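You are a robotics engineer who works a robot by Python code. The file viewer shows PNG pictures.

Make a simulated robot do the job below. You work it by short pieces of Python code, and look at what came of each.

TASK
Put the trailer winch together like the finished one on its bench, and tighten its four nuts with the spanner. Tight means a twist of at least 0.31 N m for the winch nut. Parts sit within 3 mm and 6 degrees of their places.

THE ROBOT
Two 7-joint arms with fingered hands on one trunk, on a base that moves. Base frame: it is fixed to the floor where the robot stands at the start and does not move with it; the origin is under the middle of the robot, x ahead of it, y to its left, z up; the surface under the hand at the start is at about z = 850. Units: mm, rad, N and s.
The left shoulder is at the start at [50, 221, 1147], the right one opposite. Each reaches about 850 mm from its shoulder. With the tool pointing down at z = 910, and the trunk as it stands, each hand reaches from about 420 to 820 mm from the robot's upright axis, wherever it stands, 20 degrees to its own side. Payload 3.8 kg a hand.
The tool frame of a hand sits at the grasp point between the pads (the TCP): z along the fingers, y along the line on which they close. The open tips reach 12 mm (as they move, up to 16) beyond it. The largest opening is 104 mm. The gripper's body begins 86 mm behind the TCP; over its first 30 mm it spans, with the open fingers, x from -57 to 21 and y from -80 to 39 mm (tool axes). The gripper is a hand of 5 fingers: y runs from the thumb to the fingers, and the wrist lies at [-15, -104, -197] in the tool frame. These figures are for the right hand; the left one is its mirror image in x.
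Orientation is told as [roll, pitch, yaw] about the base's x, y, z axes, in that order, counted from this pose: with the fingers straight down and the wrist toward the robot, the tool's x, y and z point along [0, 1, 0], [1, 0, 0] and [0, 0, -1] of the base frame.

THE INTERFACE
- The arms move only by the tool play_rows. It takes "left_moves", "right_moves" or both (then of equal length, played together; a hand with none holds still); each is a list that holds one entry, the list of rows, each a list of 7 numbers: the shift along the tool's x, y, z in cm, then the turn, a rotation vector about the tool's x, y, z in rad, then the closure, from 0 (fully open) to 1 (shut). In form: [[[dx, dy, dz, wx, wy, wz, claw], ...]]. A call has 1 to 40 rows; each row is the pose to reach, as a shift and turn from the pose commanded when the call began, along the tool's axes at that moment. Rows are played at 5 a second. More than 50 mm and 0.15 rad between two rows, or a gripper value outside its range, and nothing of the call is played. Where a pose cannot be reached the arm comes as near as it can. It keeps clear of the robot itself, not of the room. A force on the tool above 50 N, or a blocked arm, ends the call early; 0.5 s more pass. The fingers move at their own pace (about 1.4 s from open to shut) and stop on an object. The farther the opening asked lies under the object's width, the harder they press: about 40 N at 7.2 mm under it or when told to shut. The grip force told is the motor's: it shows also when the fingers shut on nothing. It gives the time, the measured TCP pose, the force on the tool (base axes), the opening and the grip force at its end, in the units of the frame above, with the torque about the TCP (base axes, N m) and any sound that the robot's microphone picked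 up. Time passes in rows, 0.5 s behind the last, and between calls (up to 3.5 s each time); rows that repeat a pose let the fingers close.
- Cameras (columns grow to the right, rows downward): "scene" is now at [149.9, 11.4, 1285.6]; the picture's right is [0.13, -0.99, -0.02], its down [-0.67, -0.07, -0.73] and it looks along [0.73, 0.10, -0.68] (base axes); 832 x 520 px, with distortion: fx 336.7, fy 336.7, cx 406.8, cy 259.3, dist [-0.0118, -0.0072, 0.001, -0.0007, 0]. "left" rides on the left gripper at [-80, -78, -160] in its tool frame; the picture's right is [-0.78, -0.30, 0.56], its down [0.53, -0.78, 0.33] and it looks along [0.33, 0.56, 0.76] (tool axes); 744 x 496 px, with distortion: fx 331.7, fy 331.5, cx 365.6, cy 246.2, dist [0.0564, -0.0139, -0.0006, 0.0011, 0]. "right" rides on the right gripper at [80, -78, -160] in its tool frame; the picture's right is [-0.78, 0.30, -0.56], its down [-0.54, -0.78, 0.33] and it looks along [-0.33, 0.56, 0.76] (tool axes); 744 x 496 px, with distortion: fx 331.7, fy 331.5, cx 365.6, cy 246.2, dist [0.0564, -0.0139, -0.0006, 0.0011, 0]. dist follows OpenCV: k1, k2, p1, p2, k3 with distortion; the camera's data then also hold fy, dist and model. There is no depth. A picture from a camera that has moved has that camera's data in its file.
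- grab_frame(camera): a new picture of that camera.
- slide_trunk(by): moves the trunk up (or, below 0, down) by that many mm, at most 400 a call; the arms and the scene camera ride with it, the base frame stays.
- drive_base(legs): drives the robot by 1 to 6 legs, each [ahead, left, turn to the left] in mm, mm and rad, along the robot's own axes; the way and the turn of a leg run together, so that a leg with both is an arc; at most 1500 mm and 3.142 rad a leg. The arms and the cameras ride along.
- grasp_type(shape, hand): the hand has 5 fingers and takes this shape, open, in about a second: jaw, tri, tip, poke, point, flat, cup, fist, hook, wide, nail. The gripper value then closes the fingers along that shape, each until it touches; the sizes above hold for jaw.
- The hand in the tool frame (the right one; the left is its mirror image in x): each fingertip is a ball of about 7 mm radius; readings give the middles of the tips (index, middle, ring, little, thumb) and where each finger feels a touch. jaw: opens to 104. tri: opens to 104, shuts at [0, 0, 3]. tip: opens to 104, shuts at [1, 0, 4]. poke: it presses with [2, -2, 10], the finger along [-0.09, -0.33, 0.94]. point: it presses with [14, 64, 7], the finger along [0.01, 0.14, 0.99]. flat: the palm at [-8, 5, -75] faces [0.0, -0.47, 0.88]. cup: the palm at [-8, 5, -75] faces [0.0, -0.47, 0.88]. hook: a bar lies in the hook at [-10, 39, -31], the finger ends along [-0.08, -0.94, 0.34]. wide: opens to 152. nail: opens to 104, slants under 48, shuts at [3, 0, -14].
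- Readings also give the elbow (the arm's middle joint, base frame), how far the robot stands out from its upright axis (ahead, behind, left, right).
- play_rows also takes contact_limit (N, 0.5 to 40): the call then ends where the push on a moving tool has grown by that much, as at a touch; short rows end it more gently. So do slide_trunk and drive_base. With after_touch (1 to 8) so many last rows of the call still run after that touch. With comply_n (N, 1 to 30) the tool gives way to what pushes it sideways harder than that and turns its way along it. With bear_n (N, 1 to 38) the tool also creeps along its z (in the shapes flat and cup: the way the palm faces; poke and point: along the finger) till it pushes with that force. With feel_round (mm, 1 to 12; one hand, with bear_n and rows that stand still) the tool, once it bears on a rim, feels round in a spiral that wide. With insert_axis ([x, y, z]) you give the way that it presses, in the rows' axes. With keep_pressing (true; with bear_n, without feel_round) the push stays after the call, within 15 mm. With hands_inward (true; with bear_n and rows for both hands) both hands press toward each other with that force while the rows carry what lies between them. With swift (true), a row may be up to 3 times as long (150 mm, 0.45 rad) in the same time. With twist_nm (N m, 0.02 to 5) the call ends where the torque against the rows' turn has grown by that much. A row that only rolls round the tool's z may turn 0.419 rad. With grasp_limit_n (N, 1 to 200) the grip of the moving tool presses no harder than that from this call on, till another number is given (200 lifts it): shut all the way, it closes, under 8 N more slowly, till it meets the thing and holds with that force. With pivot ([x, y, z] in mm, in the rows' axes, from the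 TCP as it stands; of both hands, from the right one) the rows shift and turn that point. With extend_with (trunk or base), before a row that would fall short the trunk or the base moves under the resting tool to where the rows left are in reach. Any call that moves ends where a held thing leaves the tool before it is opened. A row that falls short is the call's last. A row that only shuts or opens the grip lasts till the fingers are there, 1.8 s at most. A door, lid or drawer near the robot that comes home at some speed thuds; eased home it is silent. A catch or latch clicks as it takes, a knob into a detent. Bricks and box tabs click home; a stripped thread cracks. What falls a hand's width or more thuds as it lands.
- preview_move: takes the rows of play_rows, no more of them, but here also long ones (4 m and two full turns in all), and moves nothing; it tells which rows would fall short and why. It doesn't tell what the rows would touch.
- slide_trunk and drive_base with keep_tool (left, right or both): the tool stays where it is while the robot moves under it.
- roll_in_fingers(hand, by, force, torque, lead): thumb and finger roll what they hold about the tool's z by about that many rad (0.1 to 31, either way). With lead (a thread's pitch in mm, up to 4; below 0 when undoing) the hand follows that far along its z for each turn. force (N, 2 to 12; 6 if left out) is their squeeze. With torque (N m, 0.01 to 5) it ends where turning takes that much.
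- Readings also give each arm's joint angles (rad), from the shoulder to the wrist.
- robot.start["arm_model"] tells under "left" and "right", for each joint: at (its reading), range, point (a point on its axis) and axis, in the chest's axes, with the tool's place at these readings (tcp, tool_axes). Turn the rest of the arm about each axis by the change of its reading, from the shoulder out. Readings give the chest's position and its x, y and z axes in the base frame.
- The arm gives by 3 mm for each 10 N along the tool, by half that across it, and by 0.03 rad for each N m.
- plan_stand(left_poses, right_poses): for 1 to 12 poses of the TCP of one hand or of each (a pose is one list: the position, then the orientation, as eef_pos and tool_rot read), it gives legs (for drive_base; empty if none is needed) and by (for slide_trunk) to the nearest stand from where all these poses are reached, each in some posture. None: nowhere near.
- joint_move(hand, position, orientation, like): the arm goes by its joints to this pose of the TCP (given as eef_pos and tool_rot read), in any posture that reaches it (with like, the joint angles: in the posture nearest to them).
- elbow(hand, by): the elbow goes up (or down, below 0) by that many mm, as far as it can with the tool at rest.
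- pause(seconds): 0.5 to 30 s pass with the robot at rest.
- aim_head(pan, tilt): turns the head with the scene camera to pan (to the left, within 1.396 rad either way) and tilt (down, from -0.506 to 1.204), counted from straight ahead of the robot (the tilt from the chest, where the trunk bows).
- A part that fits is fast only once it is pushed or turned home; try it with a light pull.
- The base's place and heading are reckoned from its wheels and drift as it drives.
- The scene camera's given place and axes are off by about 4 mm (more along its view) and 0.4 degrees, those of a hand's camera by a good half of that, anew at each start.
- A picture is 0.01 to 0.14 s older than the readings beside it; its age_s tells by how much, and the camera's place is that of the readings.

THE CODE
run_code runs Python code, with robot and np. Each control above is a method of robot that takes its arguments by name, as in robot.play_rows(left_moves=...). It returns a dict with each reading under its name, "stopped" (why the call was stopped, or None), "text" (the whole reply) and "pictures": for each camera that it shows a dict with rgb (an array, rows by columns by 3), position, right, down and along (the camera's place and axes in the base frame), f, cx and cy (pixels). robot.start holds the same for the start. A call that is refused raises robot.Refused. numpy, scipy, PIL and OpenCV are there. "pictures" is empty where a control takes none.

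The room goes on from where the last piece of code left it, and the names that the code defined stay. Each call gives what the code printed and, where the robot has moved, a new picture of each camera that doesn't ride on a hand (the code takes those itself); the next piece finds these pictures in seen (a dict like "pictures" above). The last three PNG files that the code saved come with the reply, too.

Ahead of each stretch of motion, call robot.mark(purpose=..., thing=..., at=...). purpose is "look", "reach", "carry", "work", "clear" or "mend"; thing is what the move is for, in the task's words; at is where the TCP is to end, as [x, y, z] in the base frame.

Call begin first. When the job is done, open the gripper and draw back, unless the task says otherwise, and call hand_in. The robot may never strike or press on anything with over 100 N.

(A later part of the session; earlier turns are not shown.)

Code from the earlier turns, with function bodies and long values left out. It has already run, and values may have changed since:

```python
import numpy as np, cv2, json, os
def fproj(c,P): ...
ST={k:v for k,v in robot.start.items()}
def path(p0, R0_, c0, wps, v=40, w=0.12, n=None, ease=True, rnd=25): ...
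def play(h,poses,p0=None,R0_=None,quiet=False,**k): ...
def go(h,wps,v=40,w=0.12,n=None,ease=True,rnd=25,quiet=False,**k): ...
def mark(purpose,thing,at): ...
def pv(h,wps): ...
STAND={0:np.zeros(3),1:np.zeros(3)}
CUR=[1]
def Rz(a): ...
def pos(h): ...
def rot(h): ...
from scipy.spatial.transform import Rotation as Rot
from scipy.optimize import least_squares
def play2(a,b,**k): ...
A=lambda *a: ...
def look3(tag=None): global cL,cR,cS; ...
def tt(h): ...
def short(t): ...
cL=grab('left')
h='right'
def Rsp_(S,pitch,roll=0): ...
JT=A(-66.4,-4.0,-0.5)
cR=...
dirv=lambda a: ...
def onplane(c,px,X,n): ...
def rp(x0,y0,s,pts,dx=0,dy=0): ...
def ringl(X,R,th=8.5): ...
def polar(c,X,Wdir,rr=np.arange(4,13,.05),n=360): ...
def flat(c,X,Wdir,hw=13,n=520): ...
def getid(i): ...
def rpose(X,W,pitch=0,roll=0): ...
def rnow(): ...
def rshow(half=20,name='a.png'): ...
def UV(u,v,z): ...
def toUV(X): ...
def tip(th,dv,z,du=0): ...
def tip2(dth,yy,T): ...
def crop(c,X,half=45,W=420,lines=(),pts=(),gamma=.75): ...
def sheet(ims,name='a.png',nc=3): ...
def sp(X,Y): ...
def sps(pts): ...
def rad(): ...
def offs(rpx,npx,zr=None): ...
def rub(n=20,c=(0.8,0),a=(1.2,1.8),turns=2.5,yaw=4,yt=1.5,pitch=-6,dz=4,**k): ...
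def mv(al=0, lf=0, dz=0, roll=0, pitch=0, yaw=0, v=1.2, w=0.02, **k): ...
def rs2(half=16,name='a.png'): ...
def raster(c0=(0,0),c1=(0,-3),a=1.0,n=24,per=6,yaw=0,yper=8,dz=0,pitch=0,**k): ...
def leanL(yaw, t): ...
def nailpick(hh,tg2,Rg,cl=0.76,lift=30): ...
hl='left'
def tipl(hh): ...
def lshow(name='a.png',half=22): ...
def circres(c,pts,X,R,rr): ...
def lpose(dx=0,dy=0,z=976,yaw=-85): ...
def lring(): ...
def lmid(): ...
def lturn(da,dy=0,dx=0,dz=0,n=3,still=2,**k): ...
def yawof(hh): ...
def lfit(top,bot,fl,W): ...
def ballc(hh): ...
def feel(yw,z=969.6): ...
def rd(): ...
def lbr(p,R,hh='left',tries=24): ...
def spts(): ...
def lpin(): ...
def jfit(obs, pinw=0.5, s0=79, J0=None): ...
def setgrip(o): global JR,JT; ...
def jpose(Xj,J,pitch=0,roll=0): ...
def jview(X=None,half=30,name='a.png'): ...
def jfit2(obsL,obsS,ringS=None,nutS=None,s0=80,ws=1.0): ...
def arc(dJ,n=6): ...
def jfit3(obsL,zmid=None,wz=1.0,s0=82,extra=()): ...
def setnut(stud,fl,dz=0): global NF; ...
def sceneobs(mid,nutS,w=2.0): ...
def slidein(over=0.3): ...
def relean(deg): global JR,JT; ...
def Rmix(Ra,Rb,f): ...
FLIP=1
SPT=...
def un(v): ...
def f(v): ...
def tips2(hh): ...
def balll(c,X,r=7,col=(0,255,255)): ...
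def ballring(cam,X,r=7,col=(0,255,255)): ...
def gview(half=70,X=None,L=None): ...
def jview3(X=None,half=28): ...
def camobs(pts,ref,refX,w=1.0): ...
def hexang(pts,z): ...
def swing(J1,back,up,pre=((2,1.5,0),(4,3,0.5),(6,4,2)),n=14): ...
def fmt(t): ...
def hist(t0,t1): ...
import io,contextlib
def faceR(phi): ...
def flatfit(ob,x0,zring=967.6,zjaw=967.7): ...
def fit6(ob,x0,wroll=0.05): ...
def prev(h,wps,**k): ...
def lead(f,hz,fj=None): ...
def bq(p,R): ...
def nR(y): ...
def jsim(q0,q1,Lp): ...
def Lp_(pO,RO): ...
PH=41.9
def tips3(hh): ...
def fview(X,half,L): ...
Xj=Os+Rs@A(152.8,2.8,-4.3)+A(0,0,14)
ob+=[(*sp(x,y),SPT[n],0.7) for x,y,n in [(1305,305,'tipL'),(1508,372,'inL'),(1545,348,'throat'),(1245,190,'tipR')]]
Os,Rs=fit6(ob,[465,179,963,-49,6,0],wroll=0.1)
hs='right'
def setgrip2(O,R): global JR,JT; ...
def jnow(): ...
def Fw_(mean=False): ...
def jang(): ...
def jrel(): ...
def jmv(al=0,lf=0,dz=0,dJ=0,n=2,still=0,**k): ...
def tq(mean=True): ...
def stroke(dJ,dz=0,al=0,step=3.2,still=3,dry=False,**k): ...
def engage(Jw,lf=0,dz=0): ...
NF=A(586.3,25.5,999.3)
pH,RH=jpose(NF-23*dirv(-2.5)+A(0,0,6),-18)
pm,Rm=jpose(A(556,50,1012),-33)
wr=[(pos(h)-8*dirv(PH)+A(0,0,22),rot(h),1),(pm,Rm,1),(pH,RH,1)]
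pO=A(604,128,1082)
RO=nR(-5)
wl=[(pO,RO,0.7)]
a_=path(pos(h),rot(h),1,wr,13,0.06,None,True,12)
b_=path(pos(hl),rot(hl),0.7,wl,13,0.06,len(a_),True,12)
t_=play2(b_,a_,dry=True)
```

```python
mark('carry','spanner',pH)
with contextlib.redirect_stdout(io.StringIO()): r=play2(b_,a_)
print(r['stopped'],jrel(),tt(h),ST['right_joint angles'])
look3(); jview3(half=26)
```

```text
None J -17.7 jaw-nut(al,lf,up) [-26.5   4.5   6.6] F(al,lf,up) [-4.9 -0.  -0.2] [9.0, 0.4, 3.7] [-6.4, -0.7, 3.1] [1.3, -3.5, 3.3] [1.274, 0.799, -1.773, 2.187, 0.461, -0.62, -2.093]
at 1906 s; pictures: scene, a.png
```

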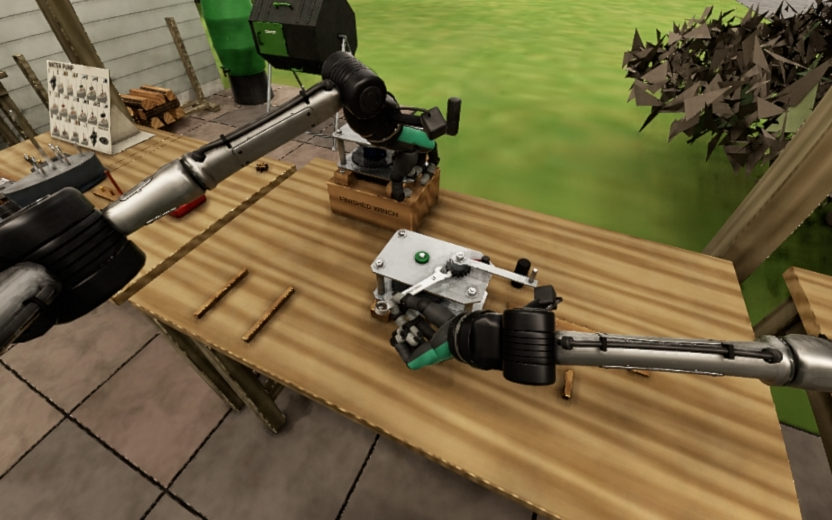

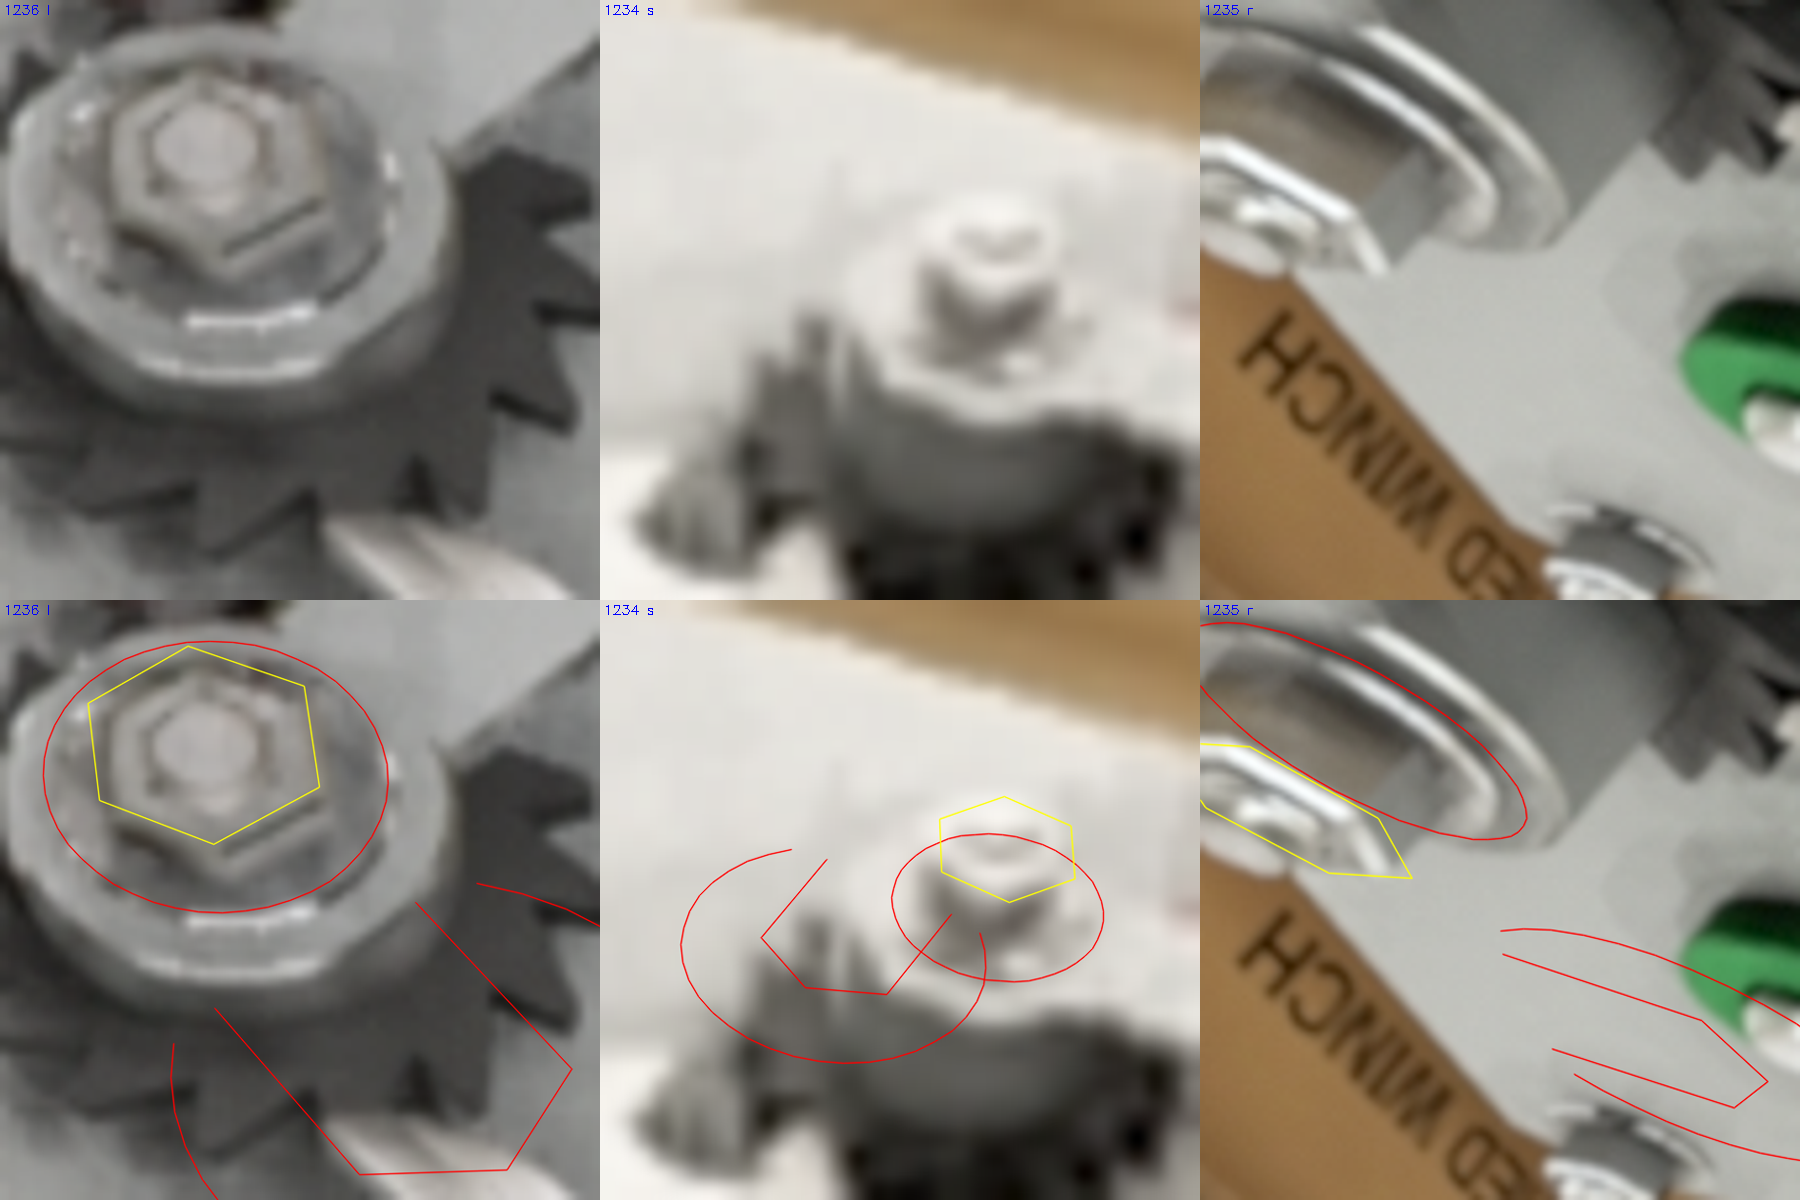

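```python
Xc=UV(-65,-50,985)
sheet([crop(cL,Xc,90,900),crop(cS,Xc,100,900),crop(cR,Xc,100,900)],'a.png',2); print(ST['right_fingertips'],ST['right_wrist_force'],ST['right_wrist_torque'],ST['right_gripper_force'])
```

```text
[[8.9, 4.9, 5.5], [-7.0, 2.9, 3.2], [-25.0, -4.4, -66.6], [-37.6, -5.7, -71.3], [2.3, -9.2, 2.2]] [-4.9, 0.1, -0.2] [0.02, 0.01, 0.03] 19.9
at 1906 s; pictures: a.png
```

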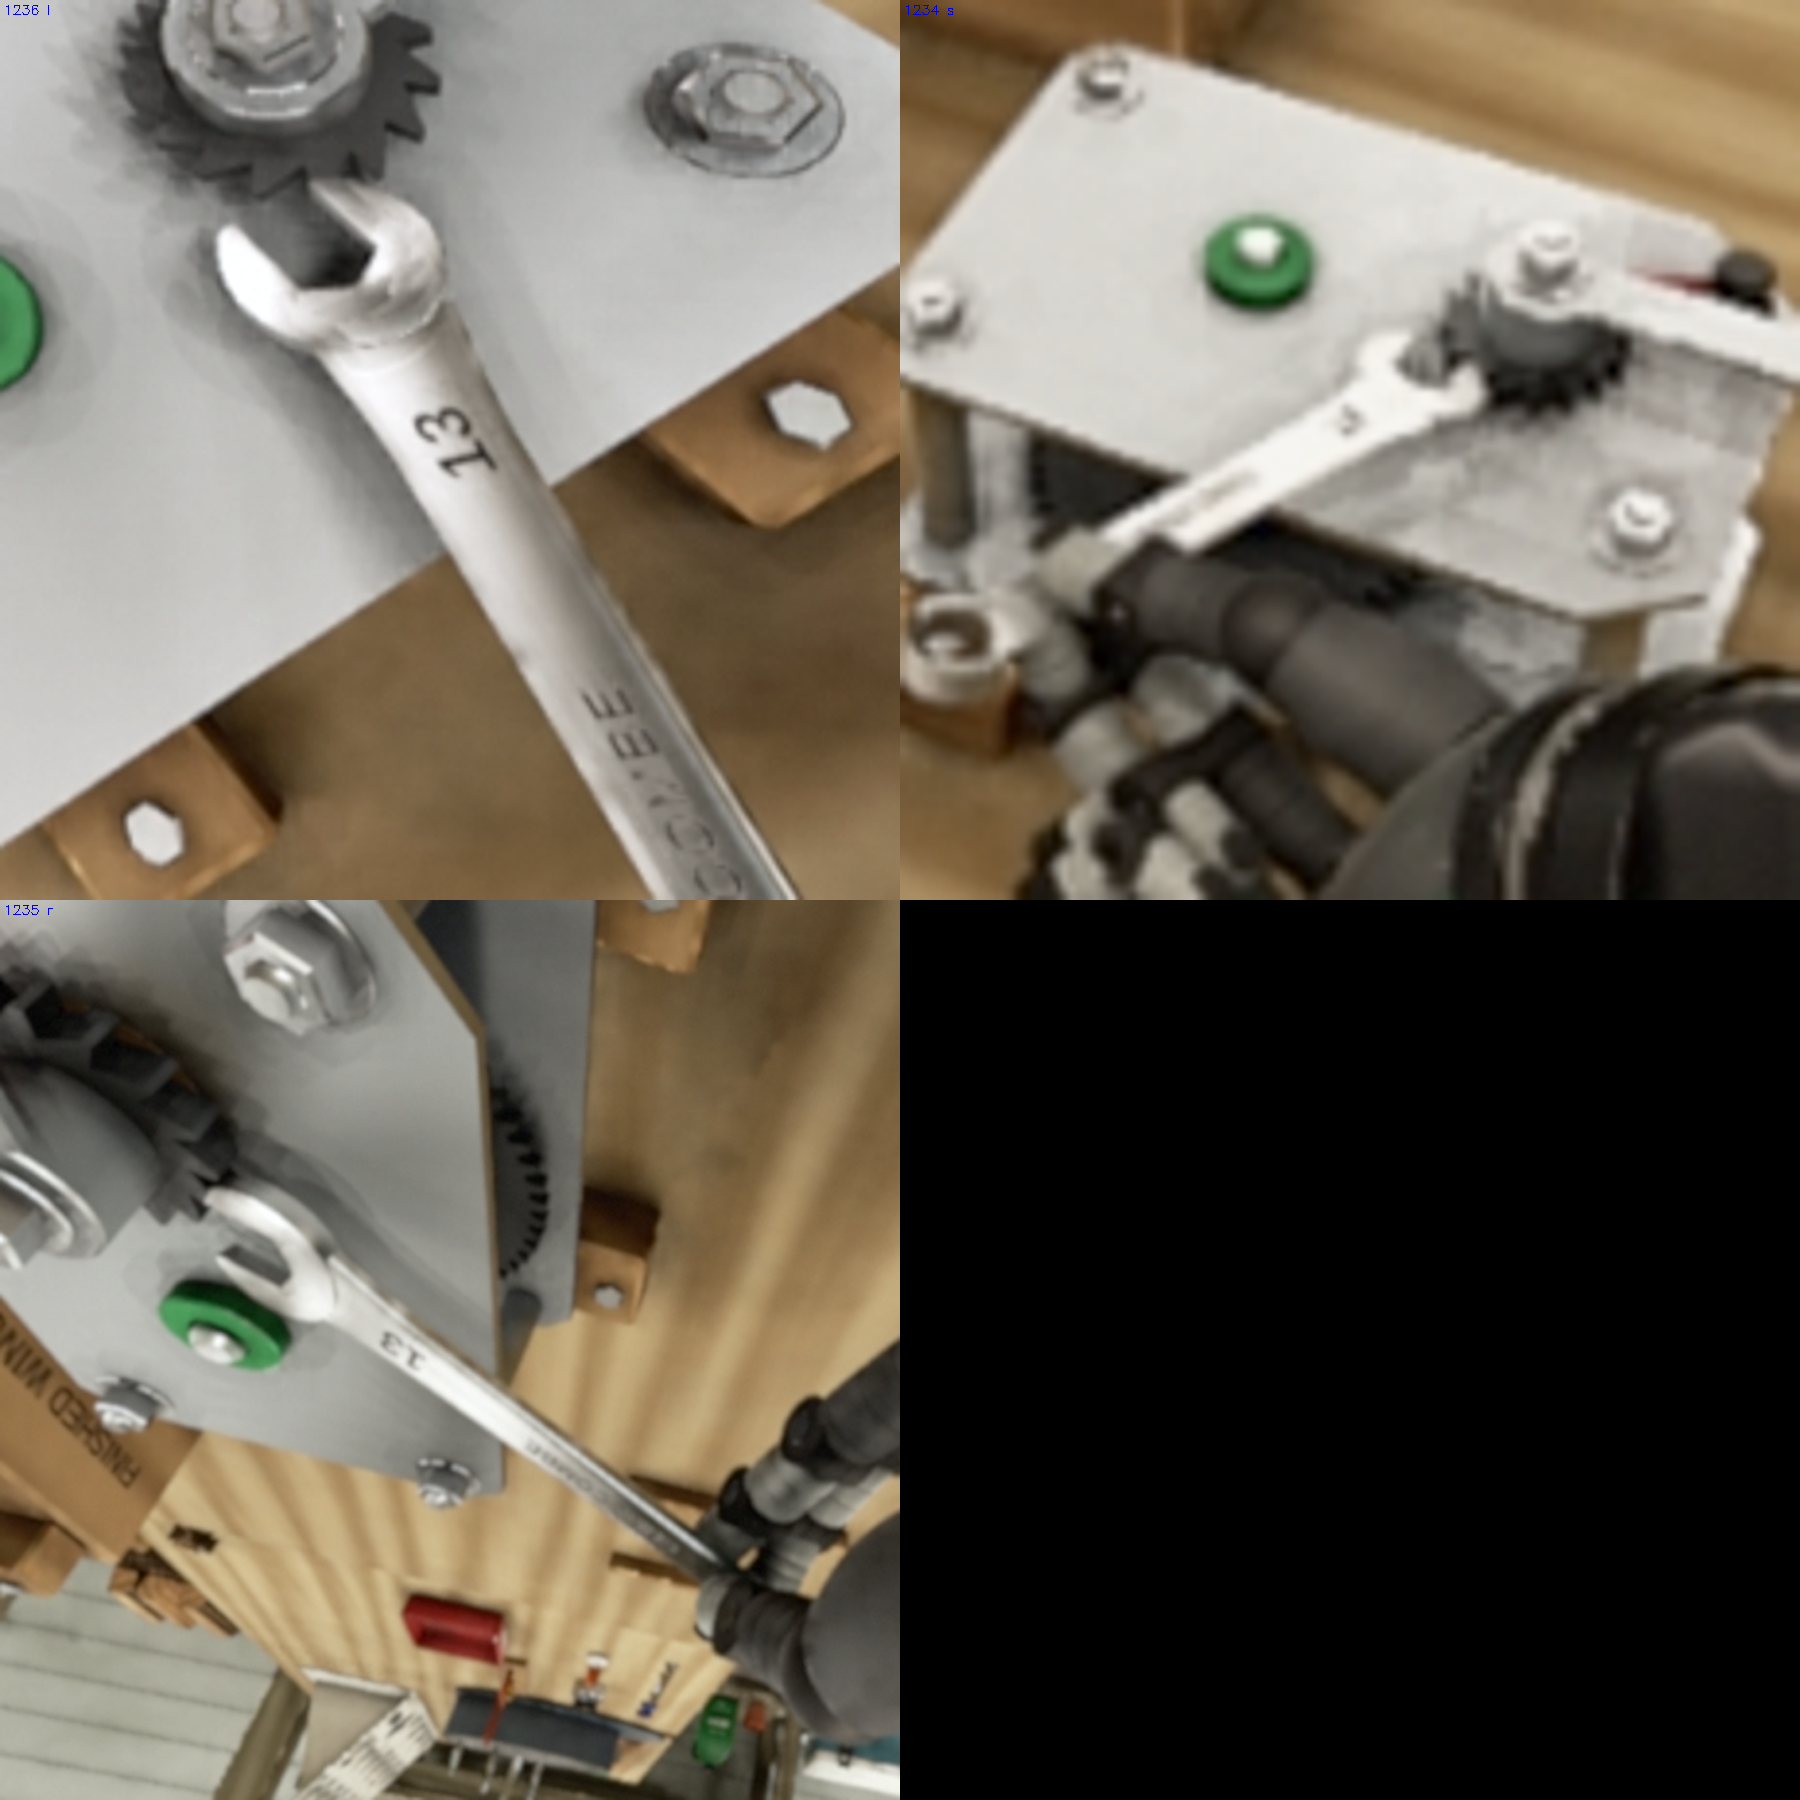

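```python
p0=pos(h); R0=rot(h); dj=dirv(-18); 
def pitchup(R,J,deg): return Rot.from_rotvec(dirv(J+90)*np.radians(-deg)).as_matrix()@R
mark('mend','spanner',p0-8*dj)
rows=[(p0-3*dj,R0,1),(p0-7*dj,pitchup(R0,-18,1),1),(p0-9*dj,pitchup(R0,-18,4),1),(p0-9*dj,pitchup(R0,-18,8),1),(p0-8*dj,pitchup(R0,-18,11),1),(p0-7*dj,pitchup(R0,-18,13),1),(p0-7*dj,pitchup(R0,-18,13.5),1)]
print(short(pv(h,[(a,b) for a,b,c in rows])))
r=play(h,rows,quiet=True); print(r['stopped'],ST['right_wrist_force'],tt(h),ST['right_fingertips'])
look3(); Xc=NF-20*dirv(-2)
sheet([crop(cL,Xc,35,600),crop(cS,Xc,42,600),crop(cR,Xc,35,600),crop(cL,UV(-65,-50,1000),90,600),crop(cS,UV(-100,-40,1000),90,600),crop(cR,UV(-65,-50,1000),100,600)],'a.png',3)
```

```text
every row is in reach
None [0.3, -0.7, -1.4] [9.3, 1.6, 4.1] [-6.1, 1.1, 3.3] [-0.9, -3.1, 3.3] [[9.8, 5.5, 4.4], [-6.7, 5.4, 5.8], [-25.0, -4.4, -66.6], [-37.6, -5.7, -71.3], [-1.7, -6.1, 2.3]]
at 1908 s; pictures: scene, a.png
```

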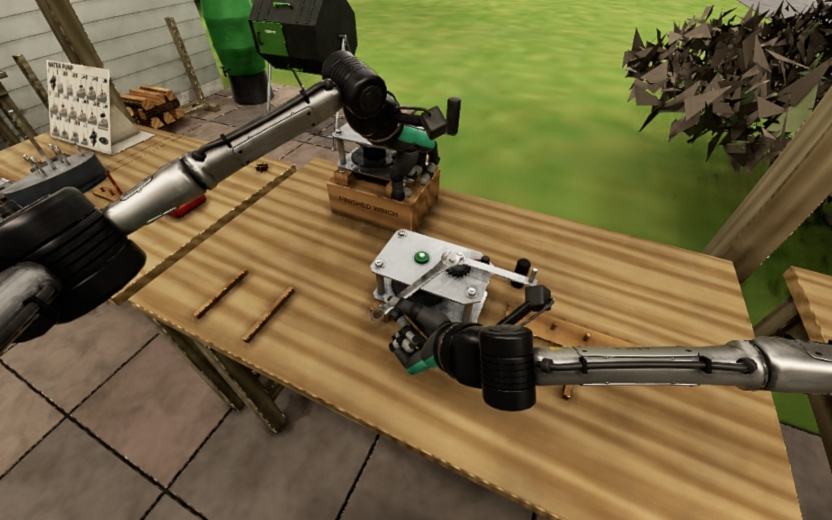

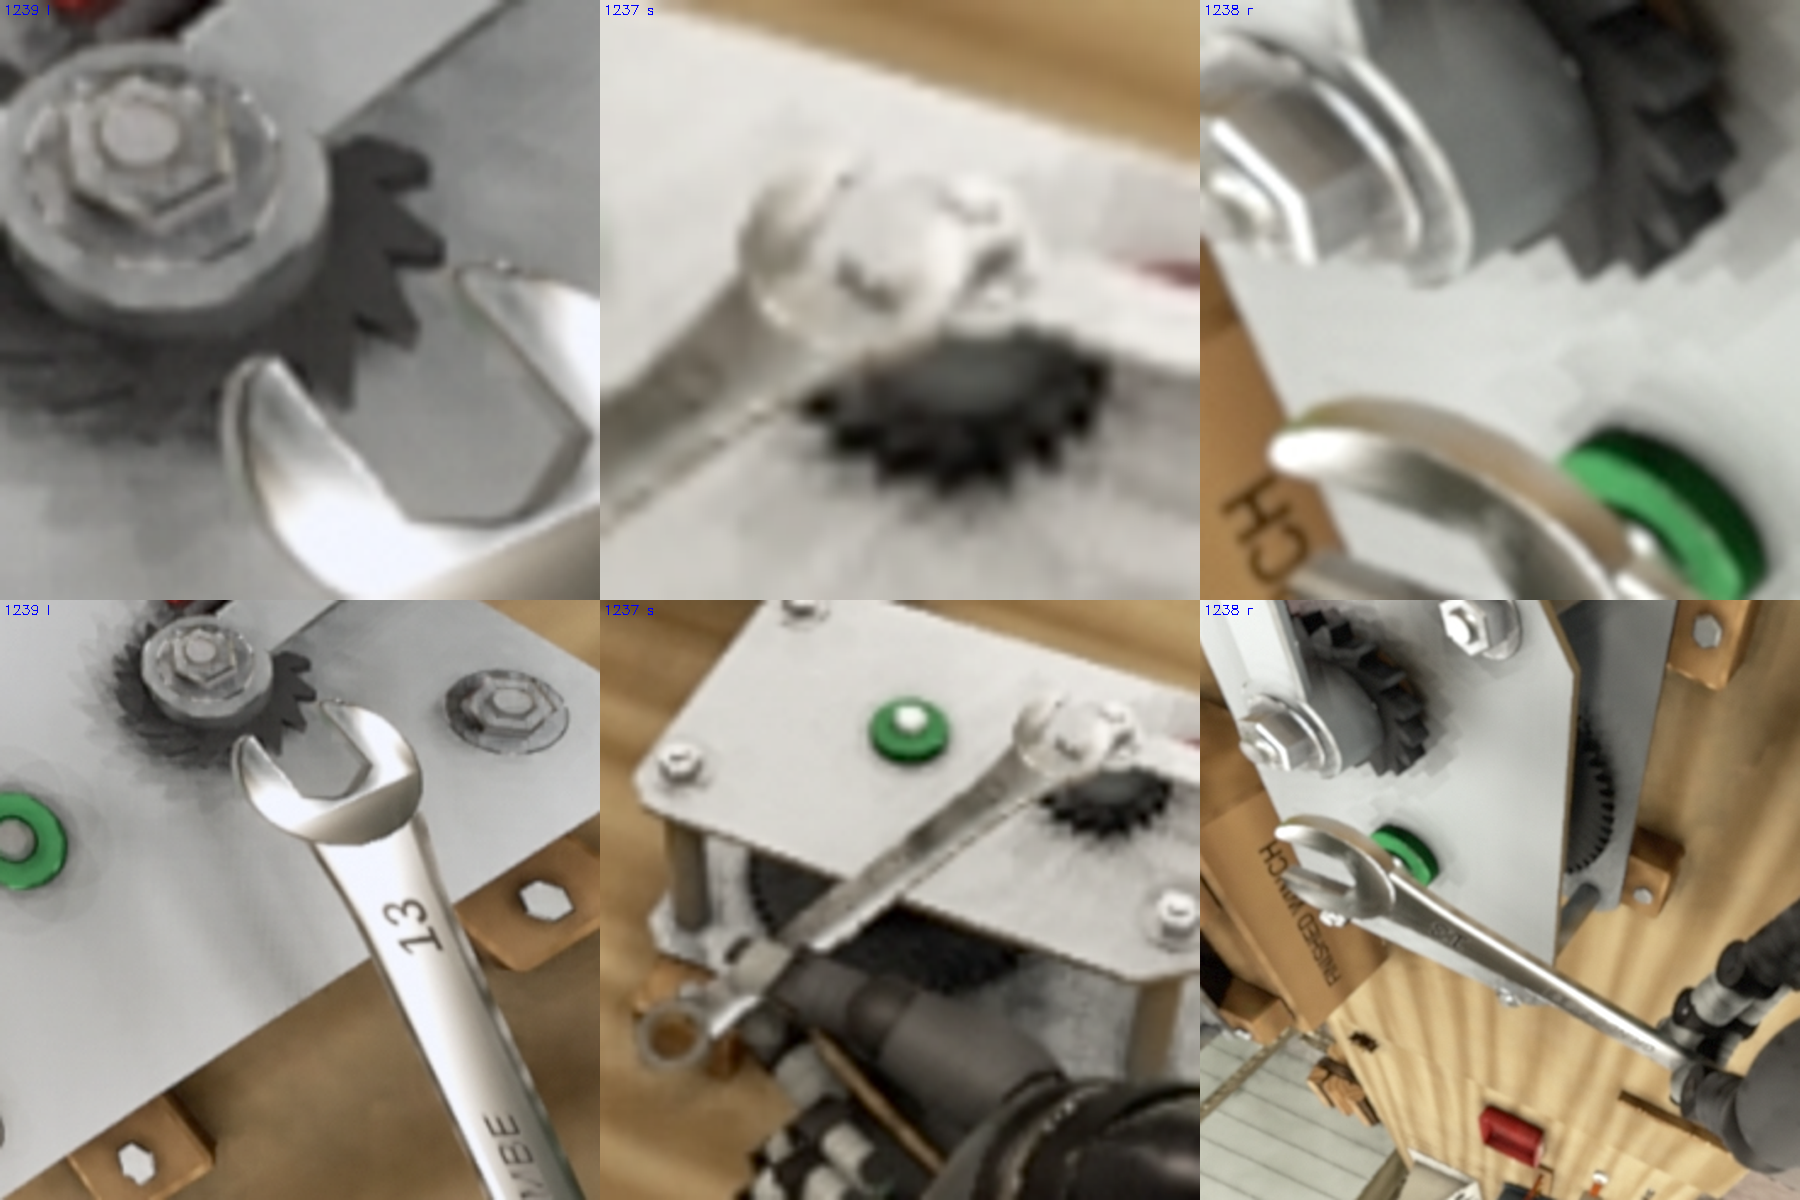

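```python
ob=[(*sp(x,y),SPT[n],1) for x,y,n in [(272,358,'tipL'),(410,520,'inL'),(525,527,'throat'),(590,432,'inR'),(455,272,'tipR')]]
ob+=[(*sp(1272,460),SPT['tipR'],0.7),(*sp(1280,880),SPT['tipL'],0.7),(*sp(675+5,1040+1),A(0,0,0),1.0),(*sp(1050+5,697),SPT['tipL'],0.5)]
Os,Rs=fit6(ob,[420,70,1000,-20,10,0],wroll=0.1); setgrip2(Os,Rs); print(JT,JR.round(2),jrel())
jview3(half=32)
```

```text
[ 406.9   74.8 1000.7  -19.4   10.6   11.9] [ 1.4 -1.1 -1.  -3.1  0.6 -4.1 -0.8 -2.5 -0.1 -0.9  4.3  5.1  4.   2.6 -1.3  0.1  0.9 -0.3  1.2] ring [-171.7   -1.1 1000.7] jaw [ -35.2  -65.4 1025.3]
[119.52 -10.52  -2.99] [[ 0.99  0.06 -0.1 ]
 [-0.08 -0.25 -0.97]
 [-0.08  0.97 -0.24]] J -19.4 jaw-nut(al,lf,up) [-36.    0.3  26. ] F(al,lf,up) [ 0.3 -0.7 -1.4]
at 1908 s; pictures: a.png
```

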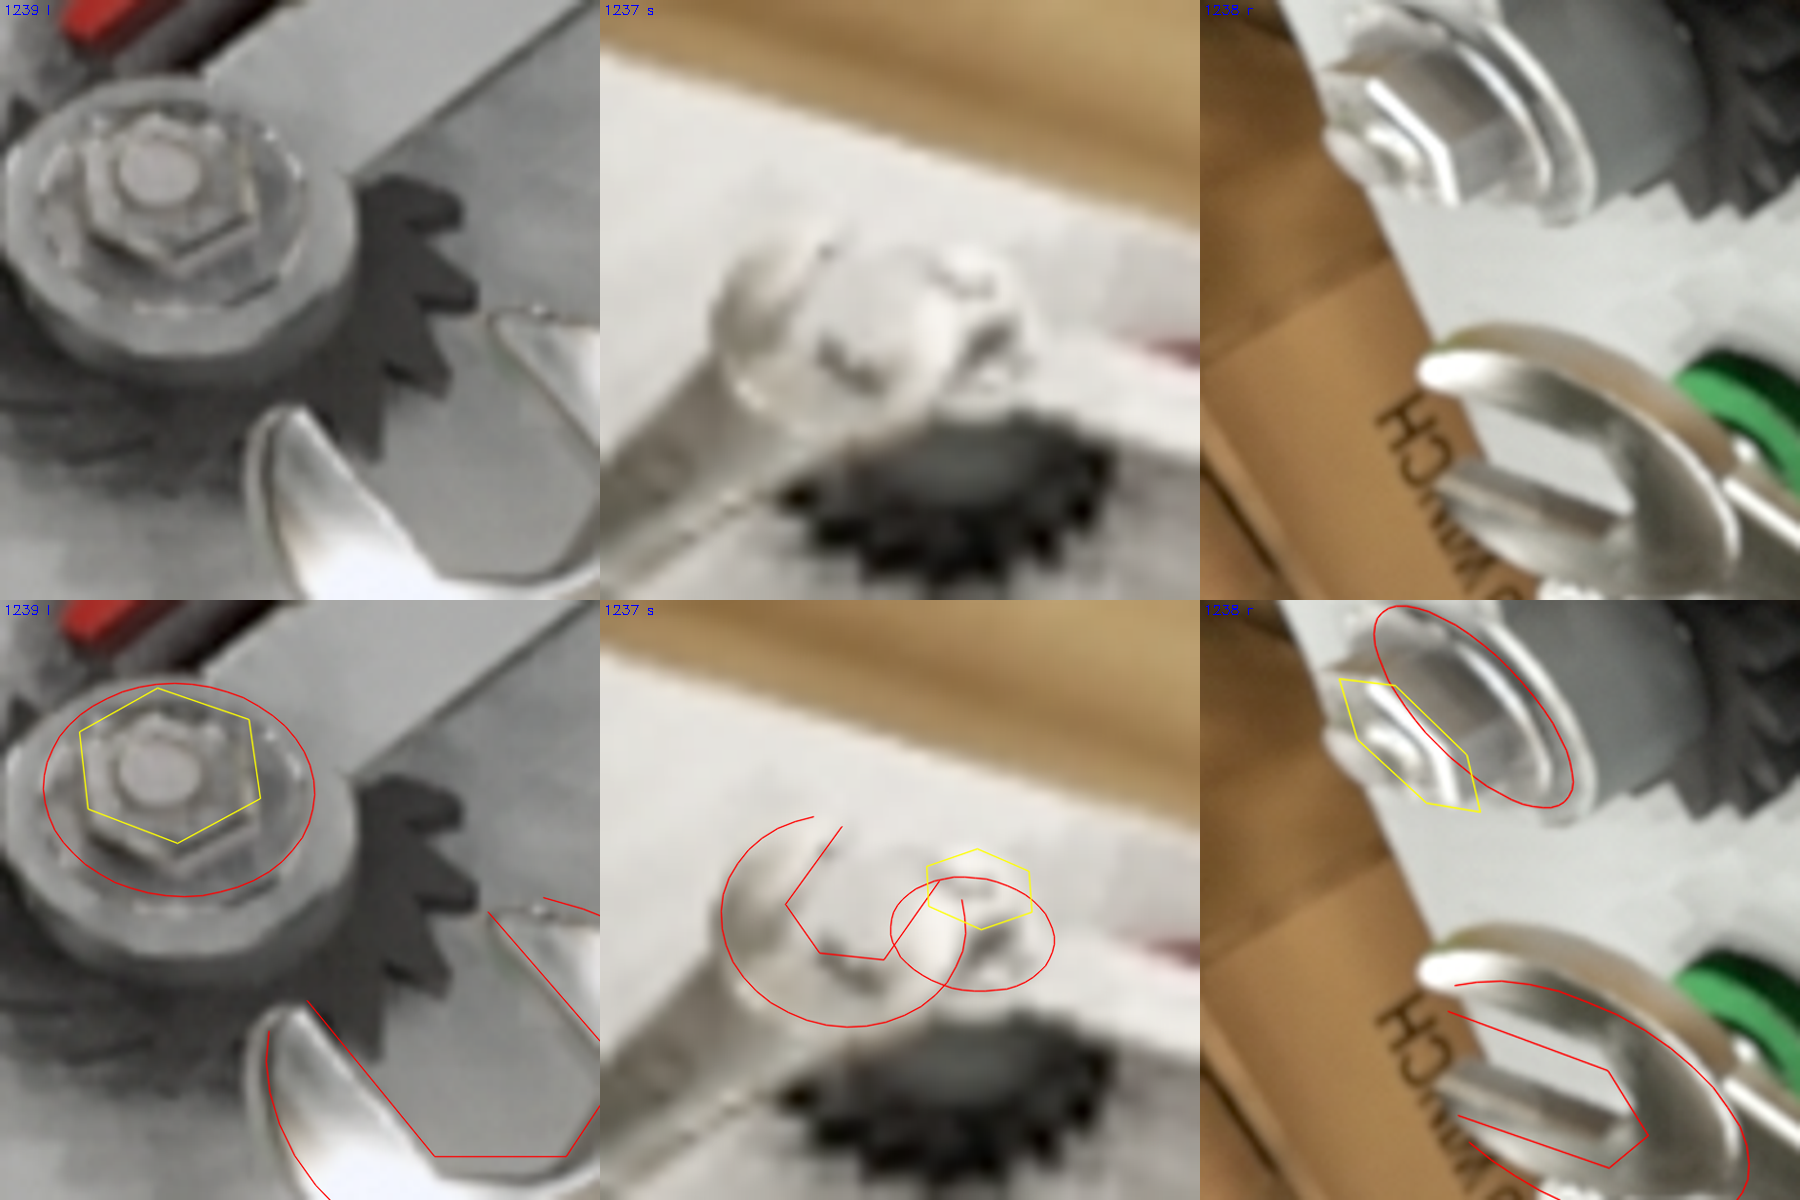

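```python
def cobs(pts,ref,w=1.0,zref=7.0):
    c,q=sp(*ref); off=np.array(q)-fproj(c,NF+A(0,0,zref))[0]; print(c['cam'],'off',off.round(1))
    return [(c,np.array(sp(x,y)[1])-off,SPT[n] if isinstance(n,str) else n,w) for x,y,n in pts]
ringS=ob[7]
ob=cobs([(298,408,'tipL'),(440,578,'inL'),(555,582,'throat'),(490,318,'tipR')],(158,172))+cobs([(1422,382,'tipR'),(1600,432,'inR'),(1632,492,'throat'),(1600,550,'inL'),(1435,492,'tipL')],(1357,158),0.6)+[ringS]
def fit7(ob,x0,wroll=0.1,r0=0,wp=1.0):
    pin=pos(hs)+rot(hs)@A(0.5,-1.6,3.3)
    def un(v): return A(*v[:3]),Rsp_(*v[3:6])
    def f(v):
        O,R=un(v); l=R.T@(pin-O)
        return np.r_[np.concatenate([(fproj(c,O+R@P_)[0]-np.array(q))*w for c,q,P_,w in ob]),wroll*(v[5]-r0),0.15*wp*(l[0]-33),0.5*wp*l[1],0.7*wp*(l[2]+4.3)]
    s=least_squares(f,x0); O,R=un(s.x); print('J pitch roll',s.x[3:].round(1),'res',s.fun.round(1),'jaw',(O+R@A(152.8,2.8,-4.3)).round(1),'pin',(R.T@(pin-O)).round(1)); return O,R
Os,Rs=fit7(ob,[420,70,1000,-20,10,0]); setgrip2(Os,Rs); print(JT,JR.round(2),jrel())
```

```text
left off [-0.8  2.9]
right off [-4.9 -1.4]
J pitch roll [-18.9   9.5  14.6] res [ 1.2  0.6 -0.9 -1.7  1.1 -2.3 -1.2  1.1  2.  -0.1 -0.6  1.2  0.2  2.3 -1.1 -0.8  1.  -0.2 -0.5  0.3  1.5 -0.   0.3  0.6] jaw [ 551.    27.6 1023.5] pin [32.9  0.6 -3.5]
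[120.08  -8.59  -3.32] [[ 1.    0.05 -0.08]
 [-0.06 -0.29 -0.95]
 [-0.07  0.95 -0.29]] J -18.9 jaw-nut(al,lf,up) [-35.4  -0.   24.2] F(al,lf,up) [ 0.3 -0.7 -1.4]
at 1908 s; pictures: none, as the robot has not moved
```

```python
pH,RH=jpose(NF-21*dirv(-2.5)+A(0,0,7),-18); pm,Rm=jpose(NF-30*dirv(-2.5)+A(0,0,13),-18,2,3)
rows=path(pos(h),rot(h),1,[(pm,Rm,1),(pH,RH,1)],5,0.05,None,True,4); pv1=short(pv(h,[(a,b) for a,b,c in rows])); print(len(rows),pv1)
for J_ in (-45,-62,-70,-78):
    p_,R_=jpose(NF,J_); print(J_,toUV(p_),'PIP',toUV(p_+R_@A(10,40,-38)),toUV(p_+R_@A(10,16,0)),short(pv(hs,[(pH,RH),(p_,R_)])))
if pv1.startswith('every'):
    mark('carry','spanner',pH)
    r=play(h,rows,quiet=True); print(r['stopped'],jrel(),tt(h))
    look3(); jview3(half=26)
```

```text
9 every row is in reach
-45 [-78.2  18.9 999.6] PIP [-109.3  -18.4  971.5] [-76.    9.3 983.5] every row is in reach
-62 [-48.1  37.8 999.6] PIP [-88.7  11.2 971.5] [-48.7  27.9 983.5] every row is in reach
-70 [-32.2  43.4 999.6] PIP [-76.2  22.8 971.5] [-34.3  33.7 983.5] every row is in reach
-78 [-15.8  46.8 999.6] PIP [-62.2  32.5 971.5] [-19.1  37.5 983.5] every row is in reach
None J -17.4 jaw-nut(al,lf,up) [-20.6   2.    8.4] F(al,lf,up) [-1.5  0.7  0. ] [10.2, 1.8, 4.0] [-10.3, -2.0, 2.9] [1.8, -4.4, 2.6]
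at 1910 s; pictures: scene, a.png
```

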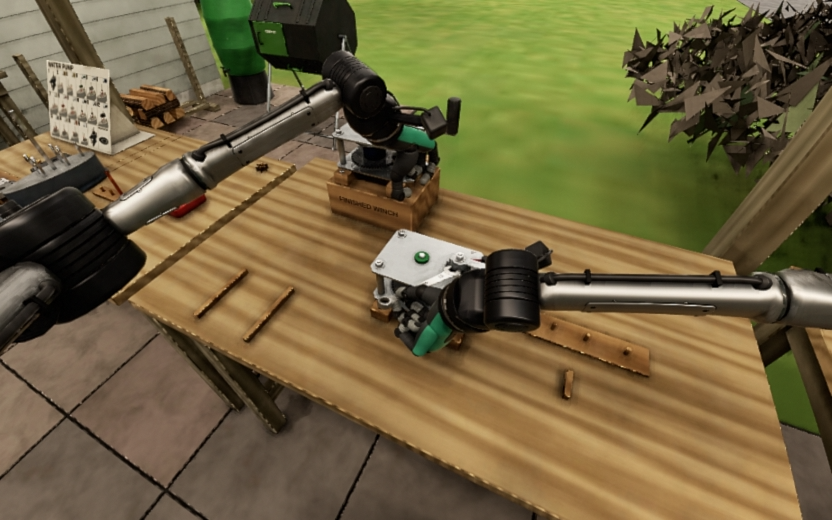

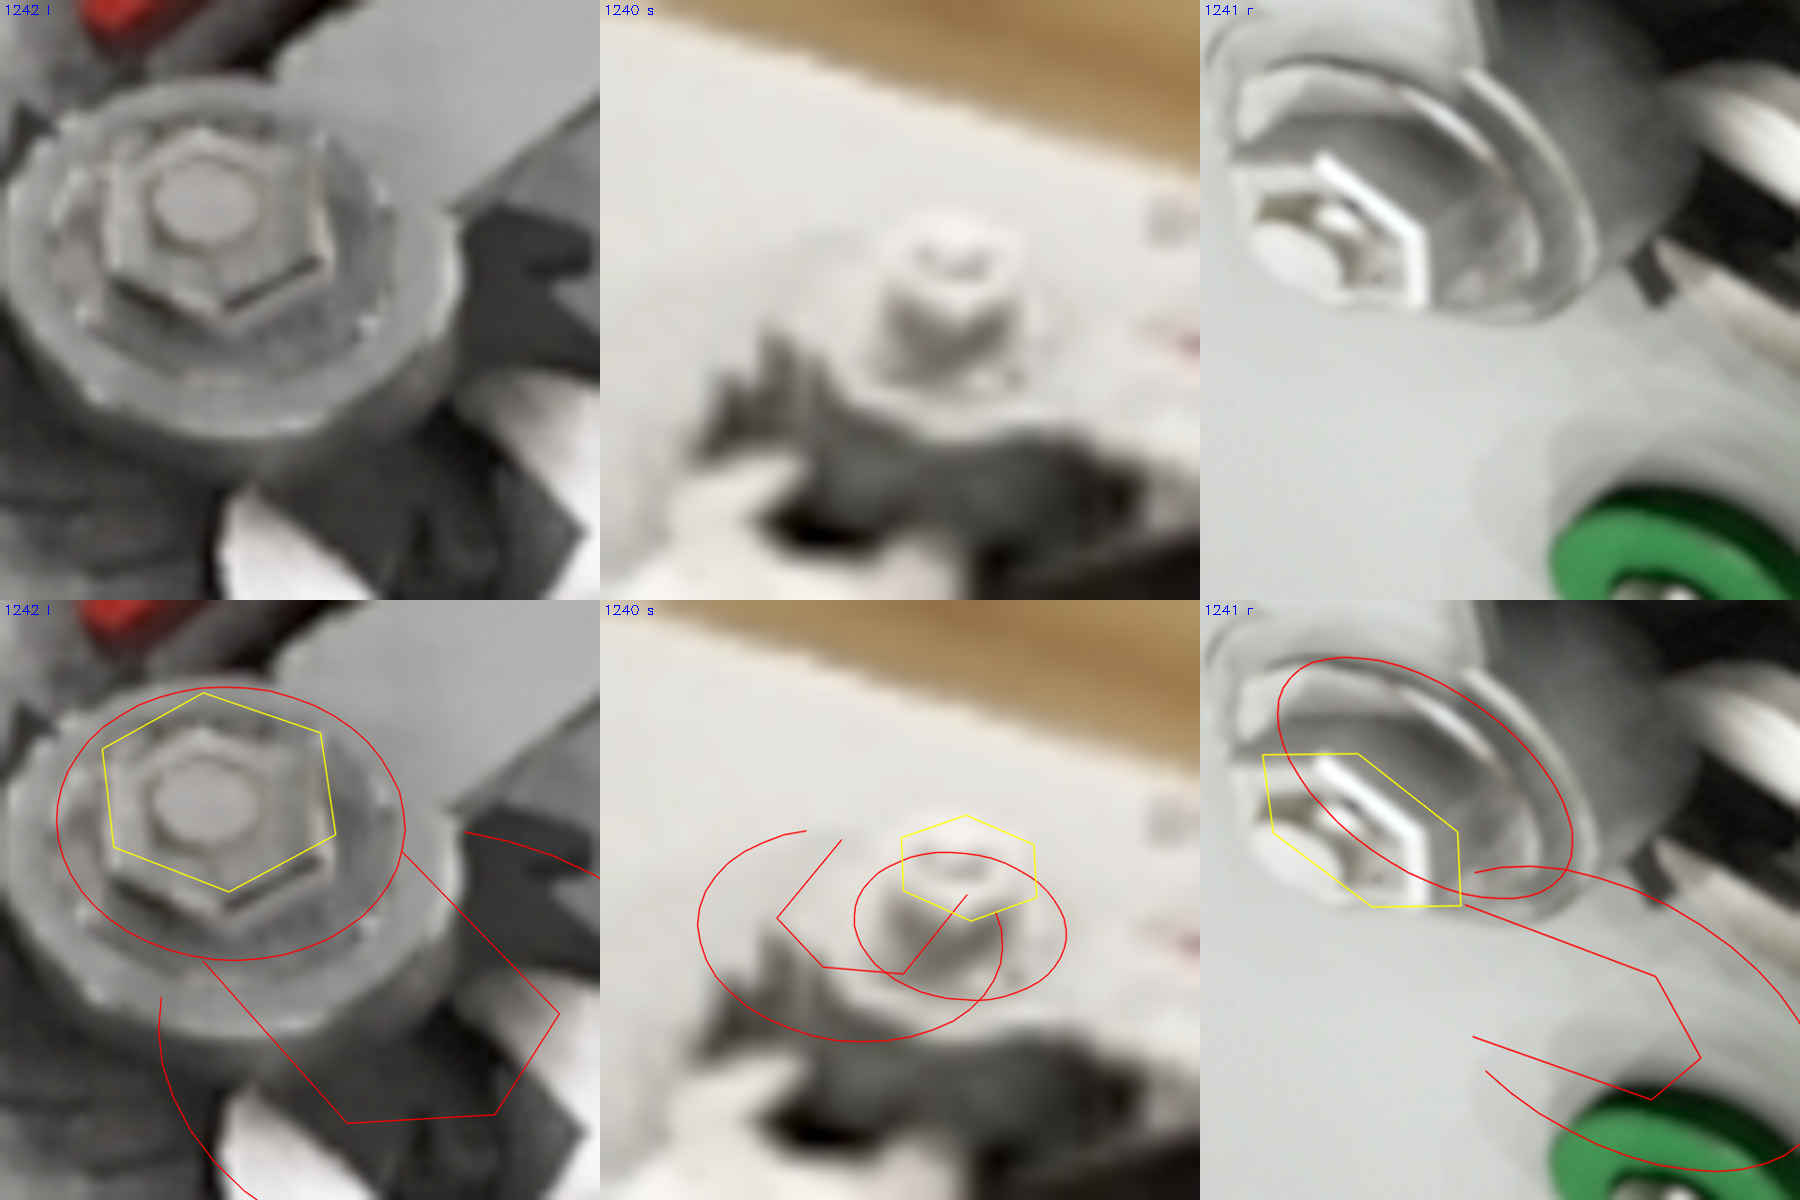

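```python
p0=pos(h); R0=rot(h); dj=dirv(-18)
mark('mend','spanner',p0-7*dj+A(0,0,8))
rows=[(p0-s_*dj+A(0,0,z_),pitchup(R0,-18,a_),1) for s_,z_,a_ in [(2,0,0),(5,0.5,0),(7,1,0.5),(7,2,1.5),(7,3,3),(7,4,4.5),(7,5,6),(7,5.5,7),(7,6,7.5),(7,6,7.5)]]
r=play(h,rows,quiet=True,grasp_limit_n=11); print(r['stopped'],ST['right_wrist_force'],ST['right_gripper_force'],tt(h),ST['right_fingertips'])
look3(); jview3(X=NF-15*dirv(-2),half=36)
```

```text
None [0.6, -1.0, -0.1] 11.3 [10.1, 0.0, 4.9] [-8.2, -0.3, 4.1] [1.2, -3.5, 4.5] [[9.6, 5.0, 5.2], [-7.6, 4.5, 3.6], [-25.0, -4.4, -66.6], [-37.6, -5.7, -71.3], [1.3, -10.5, 3.2]]
at 1913 s; pictures: scene, a.png
```

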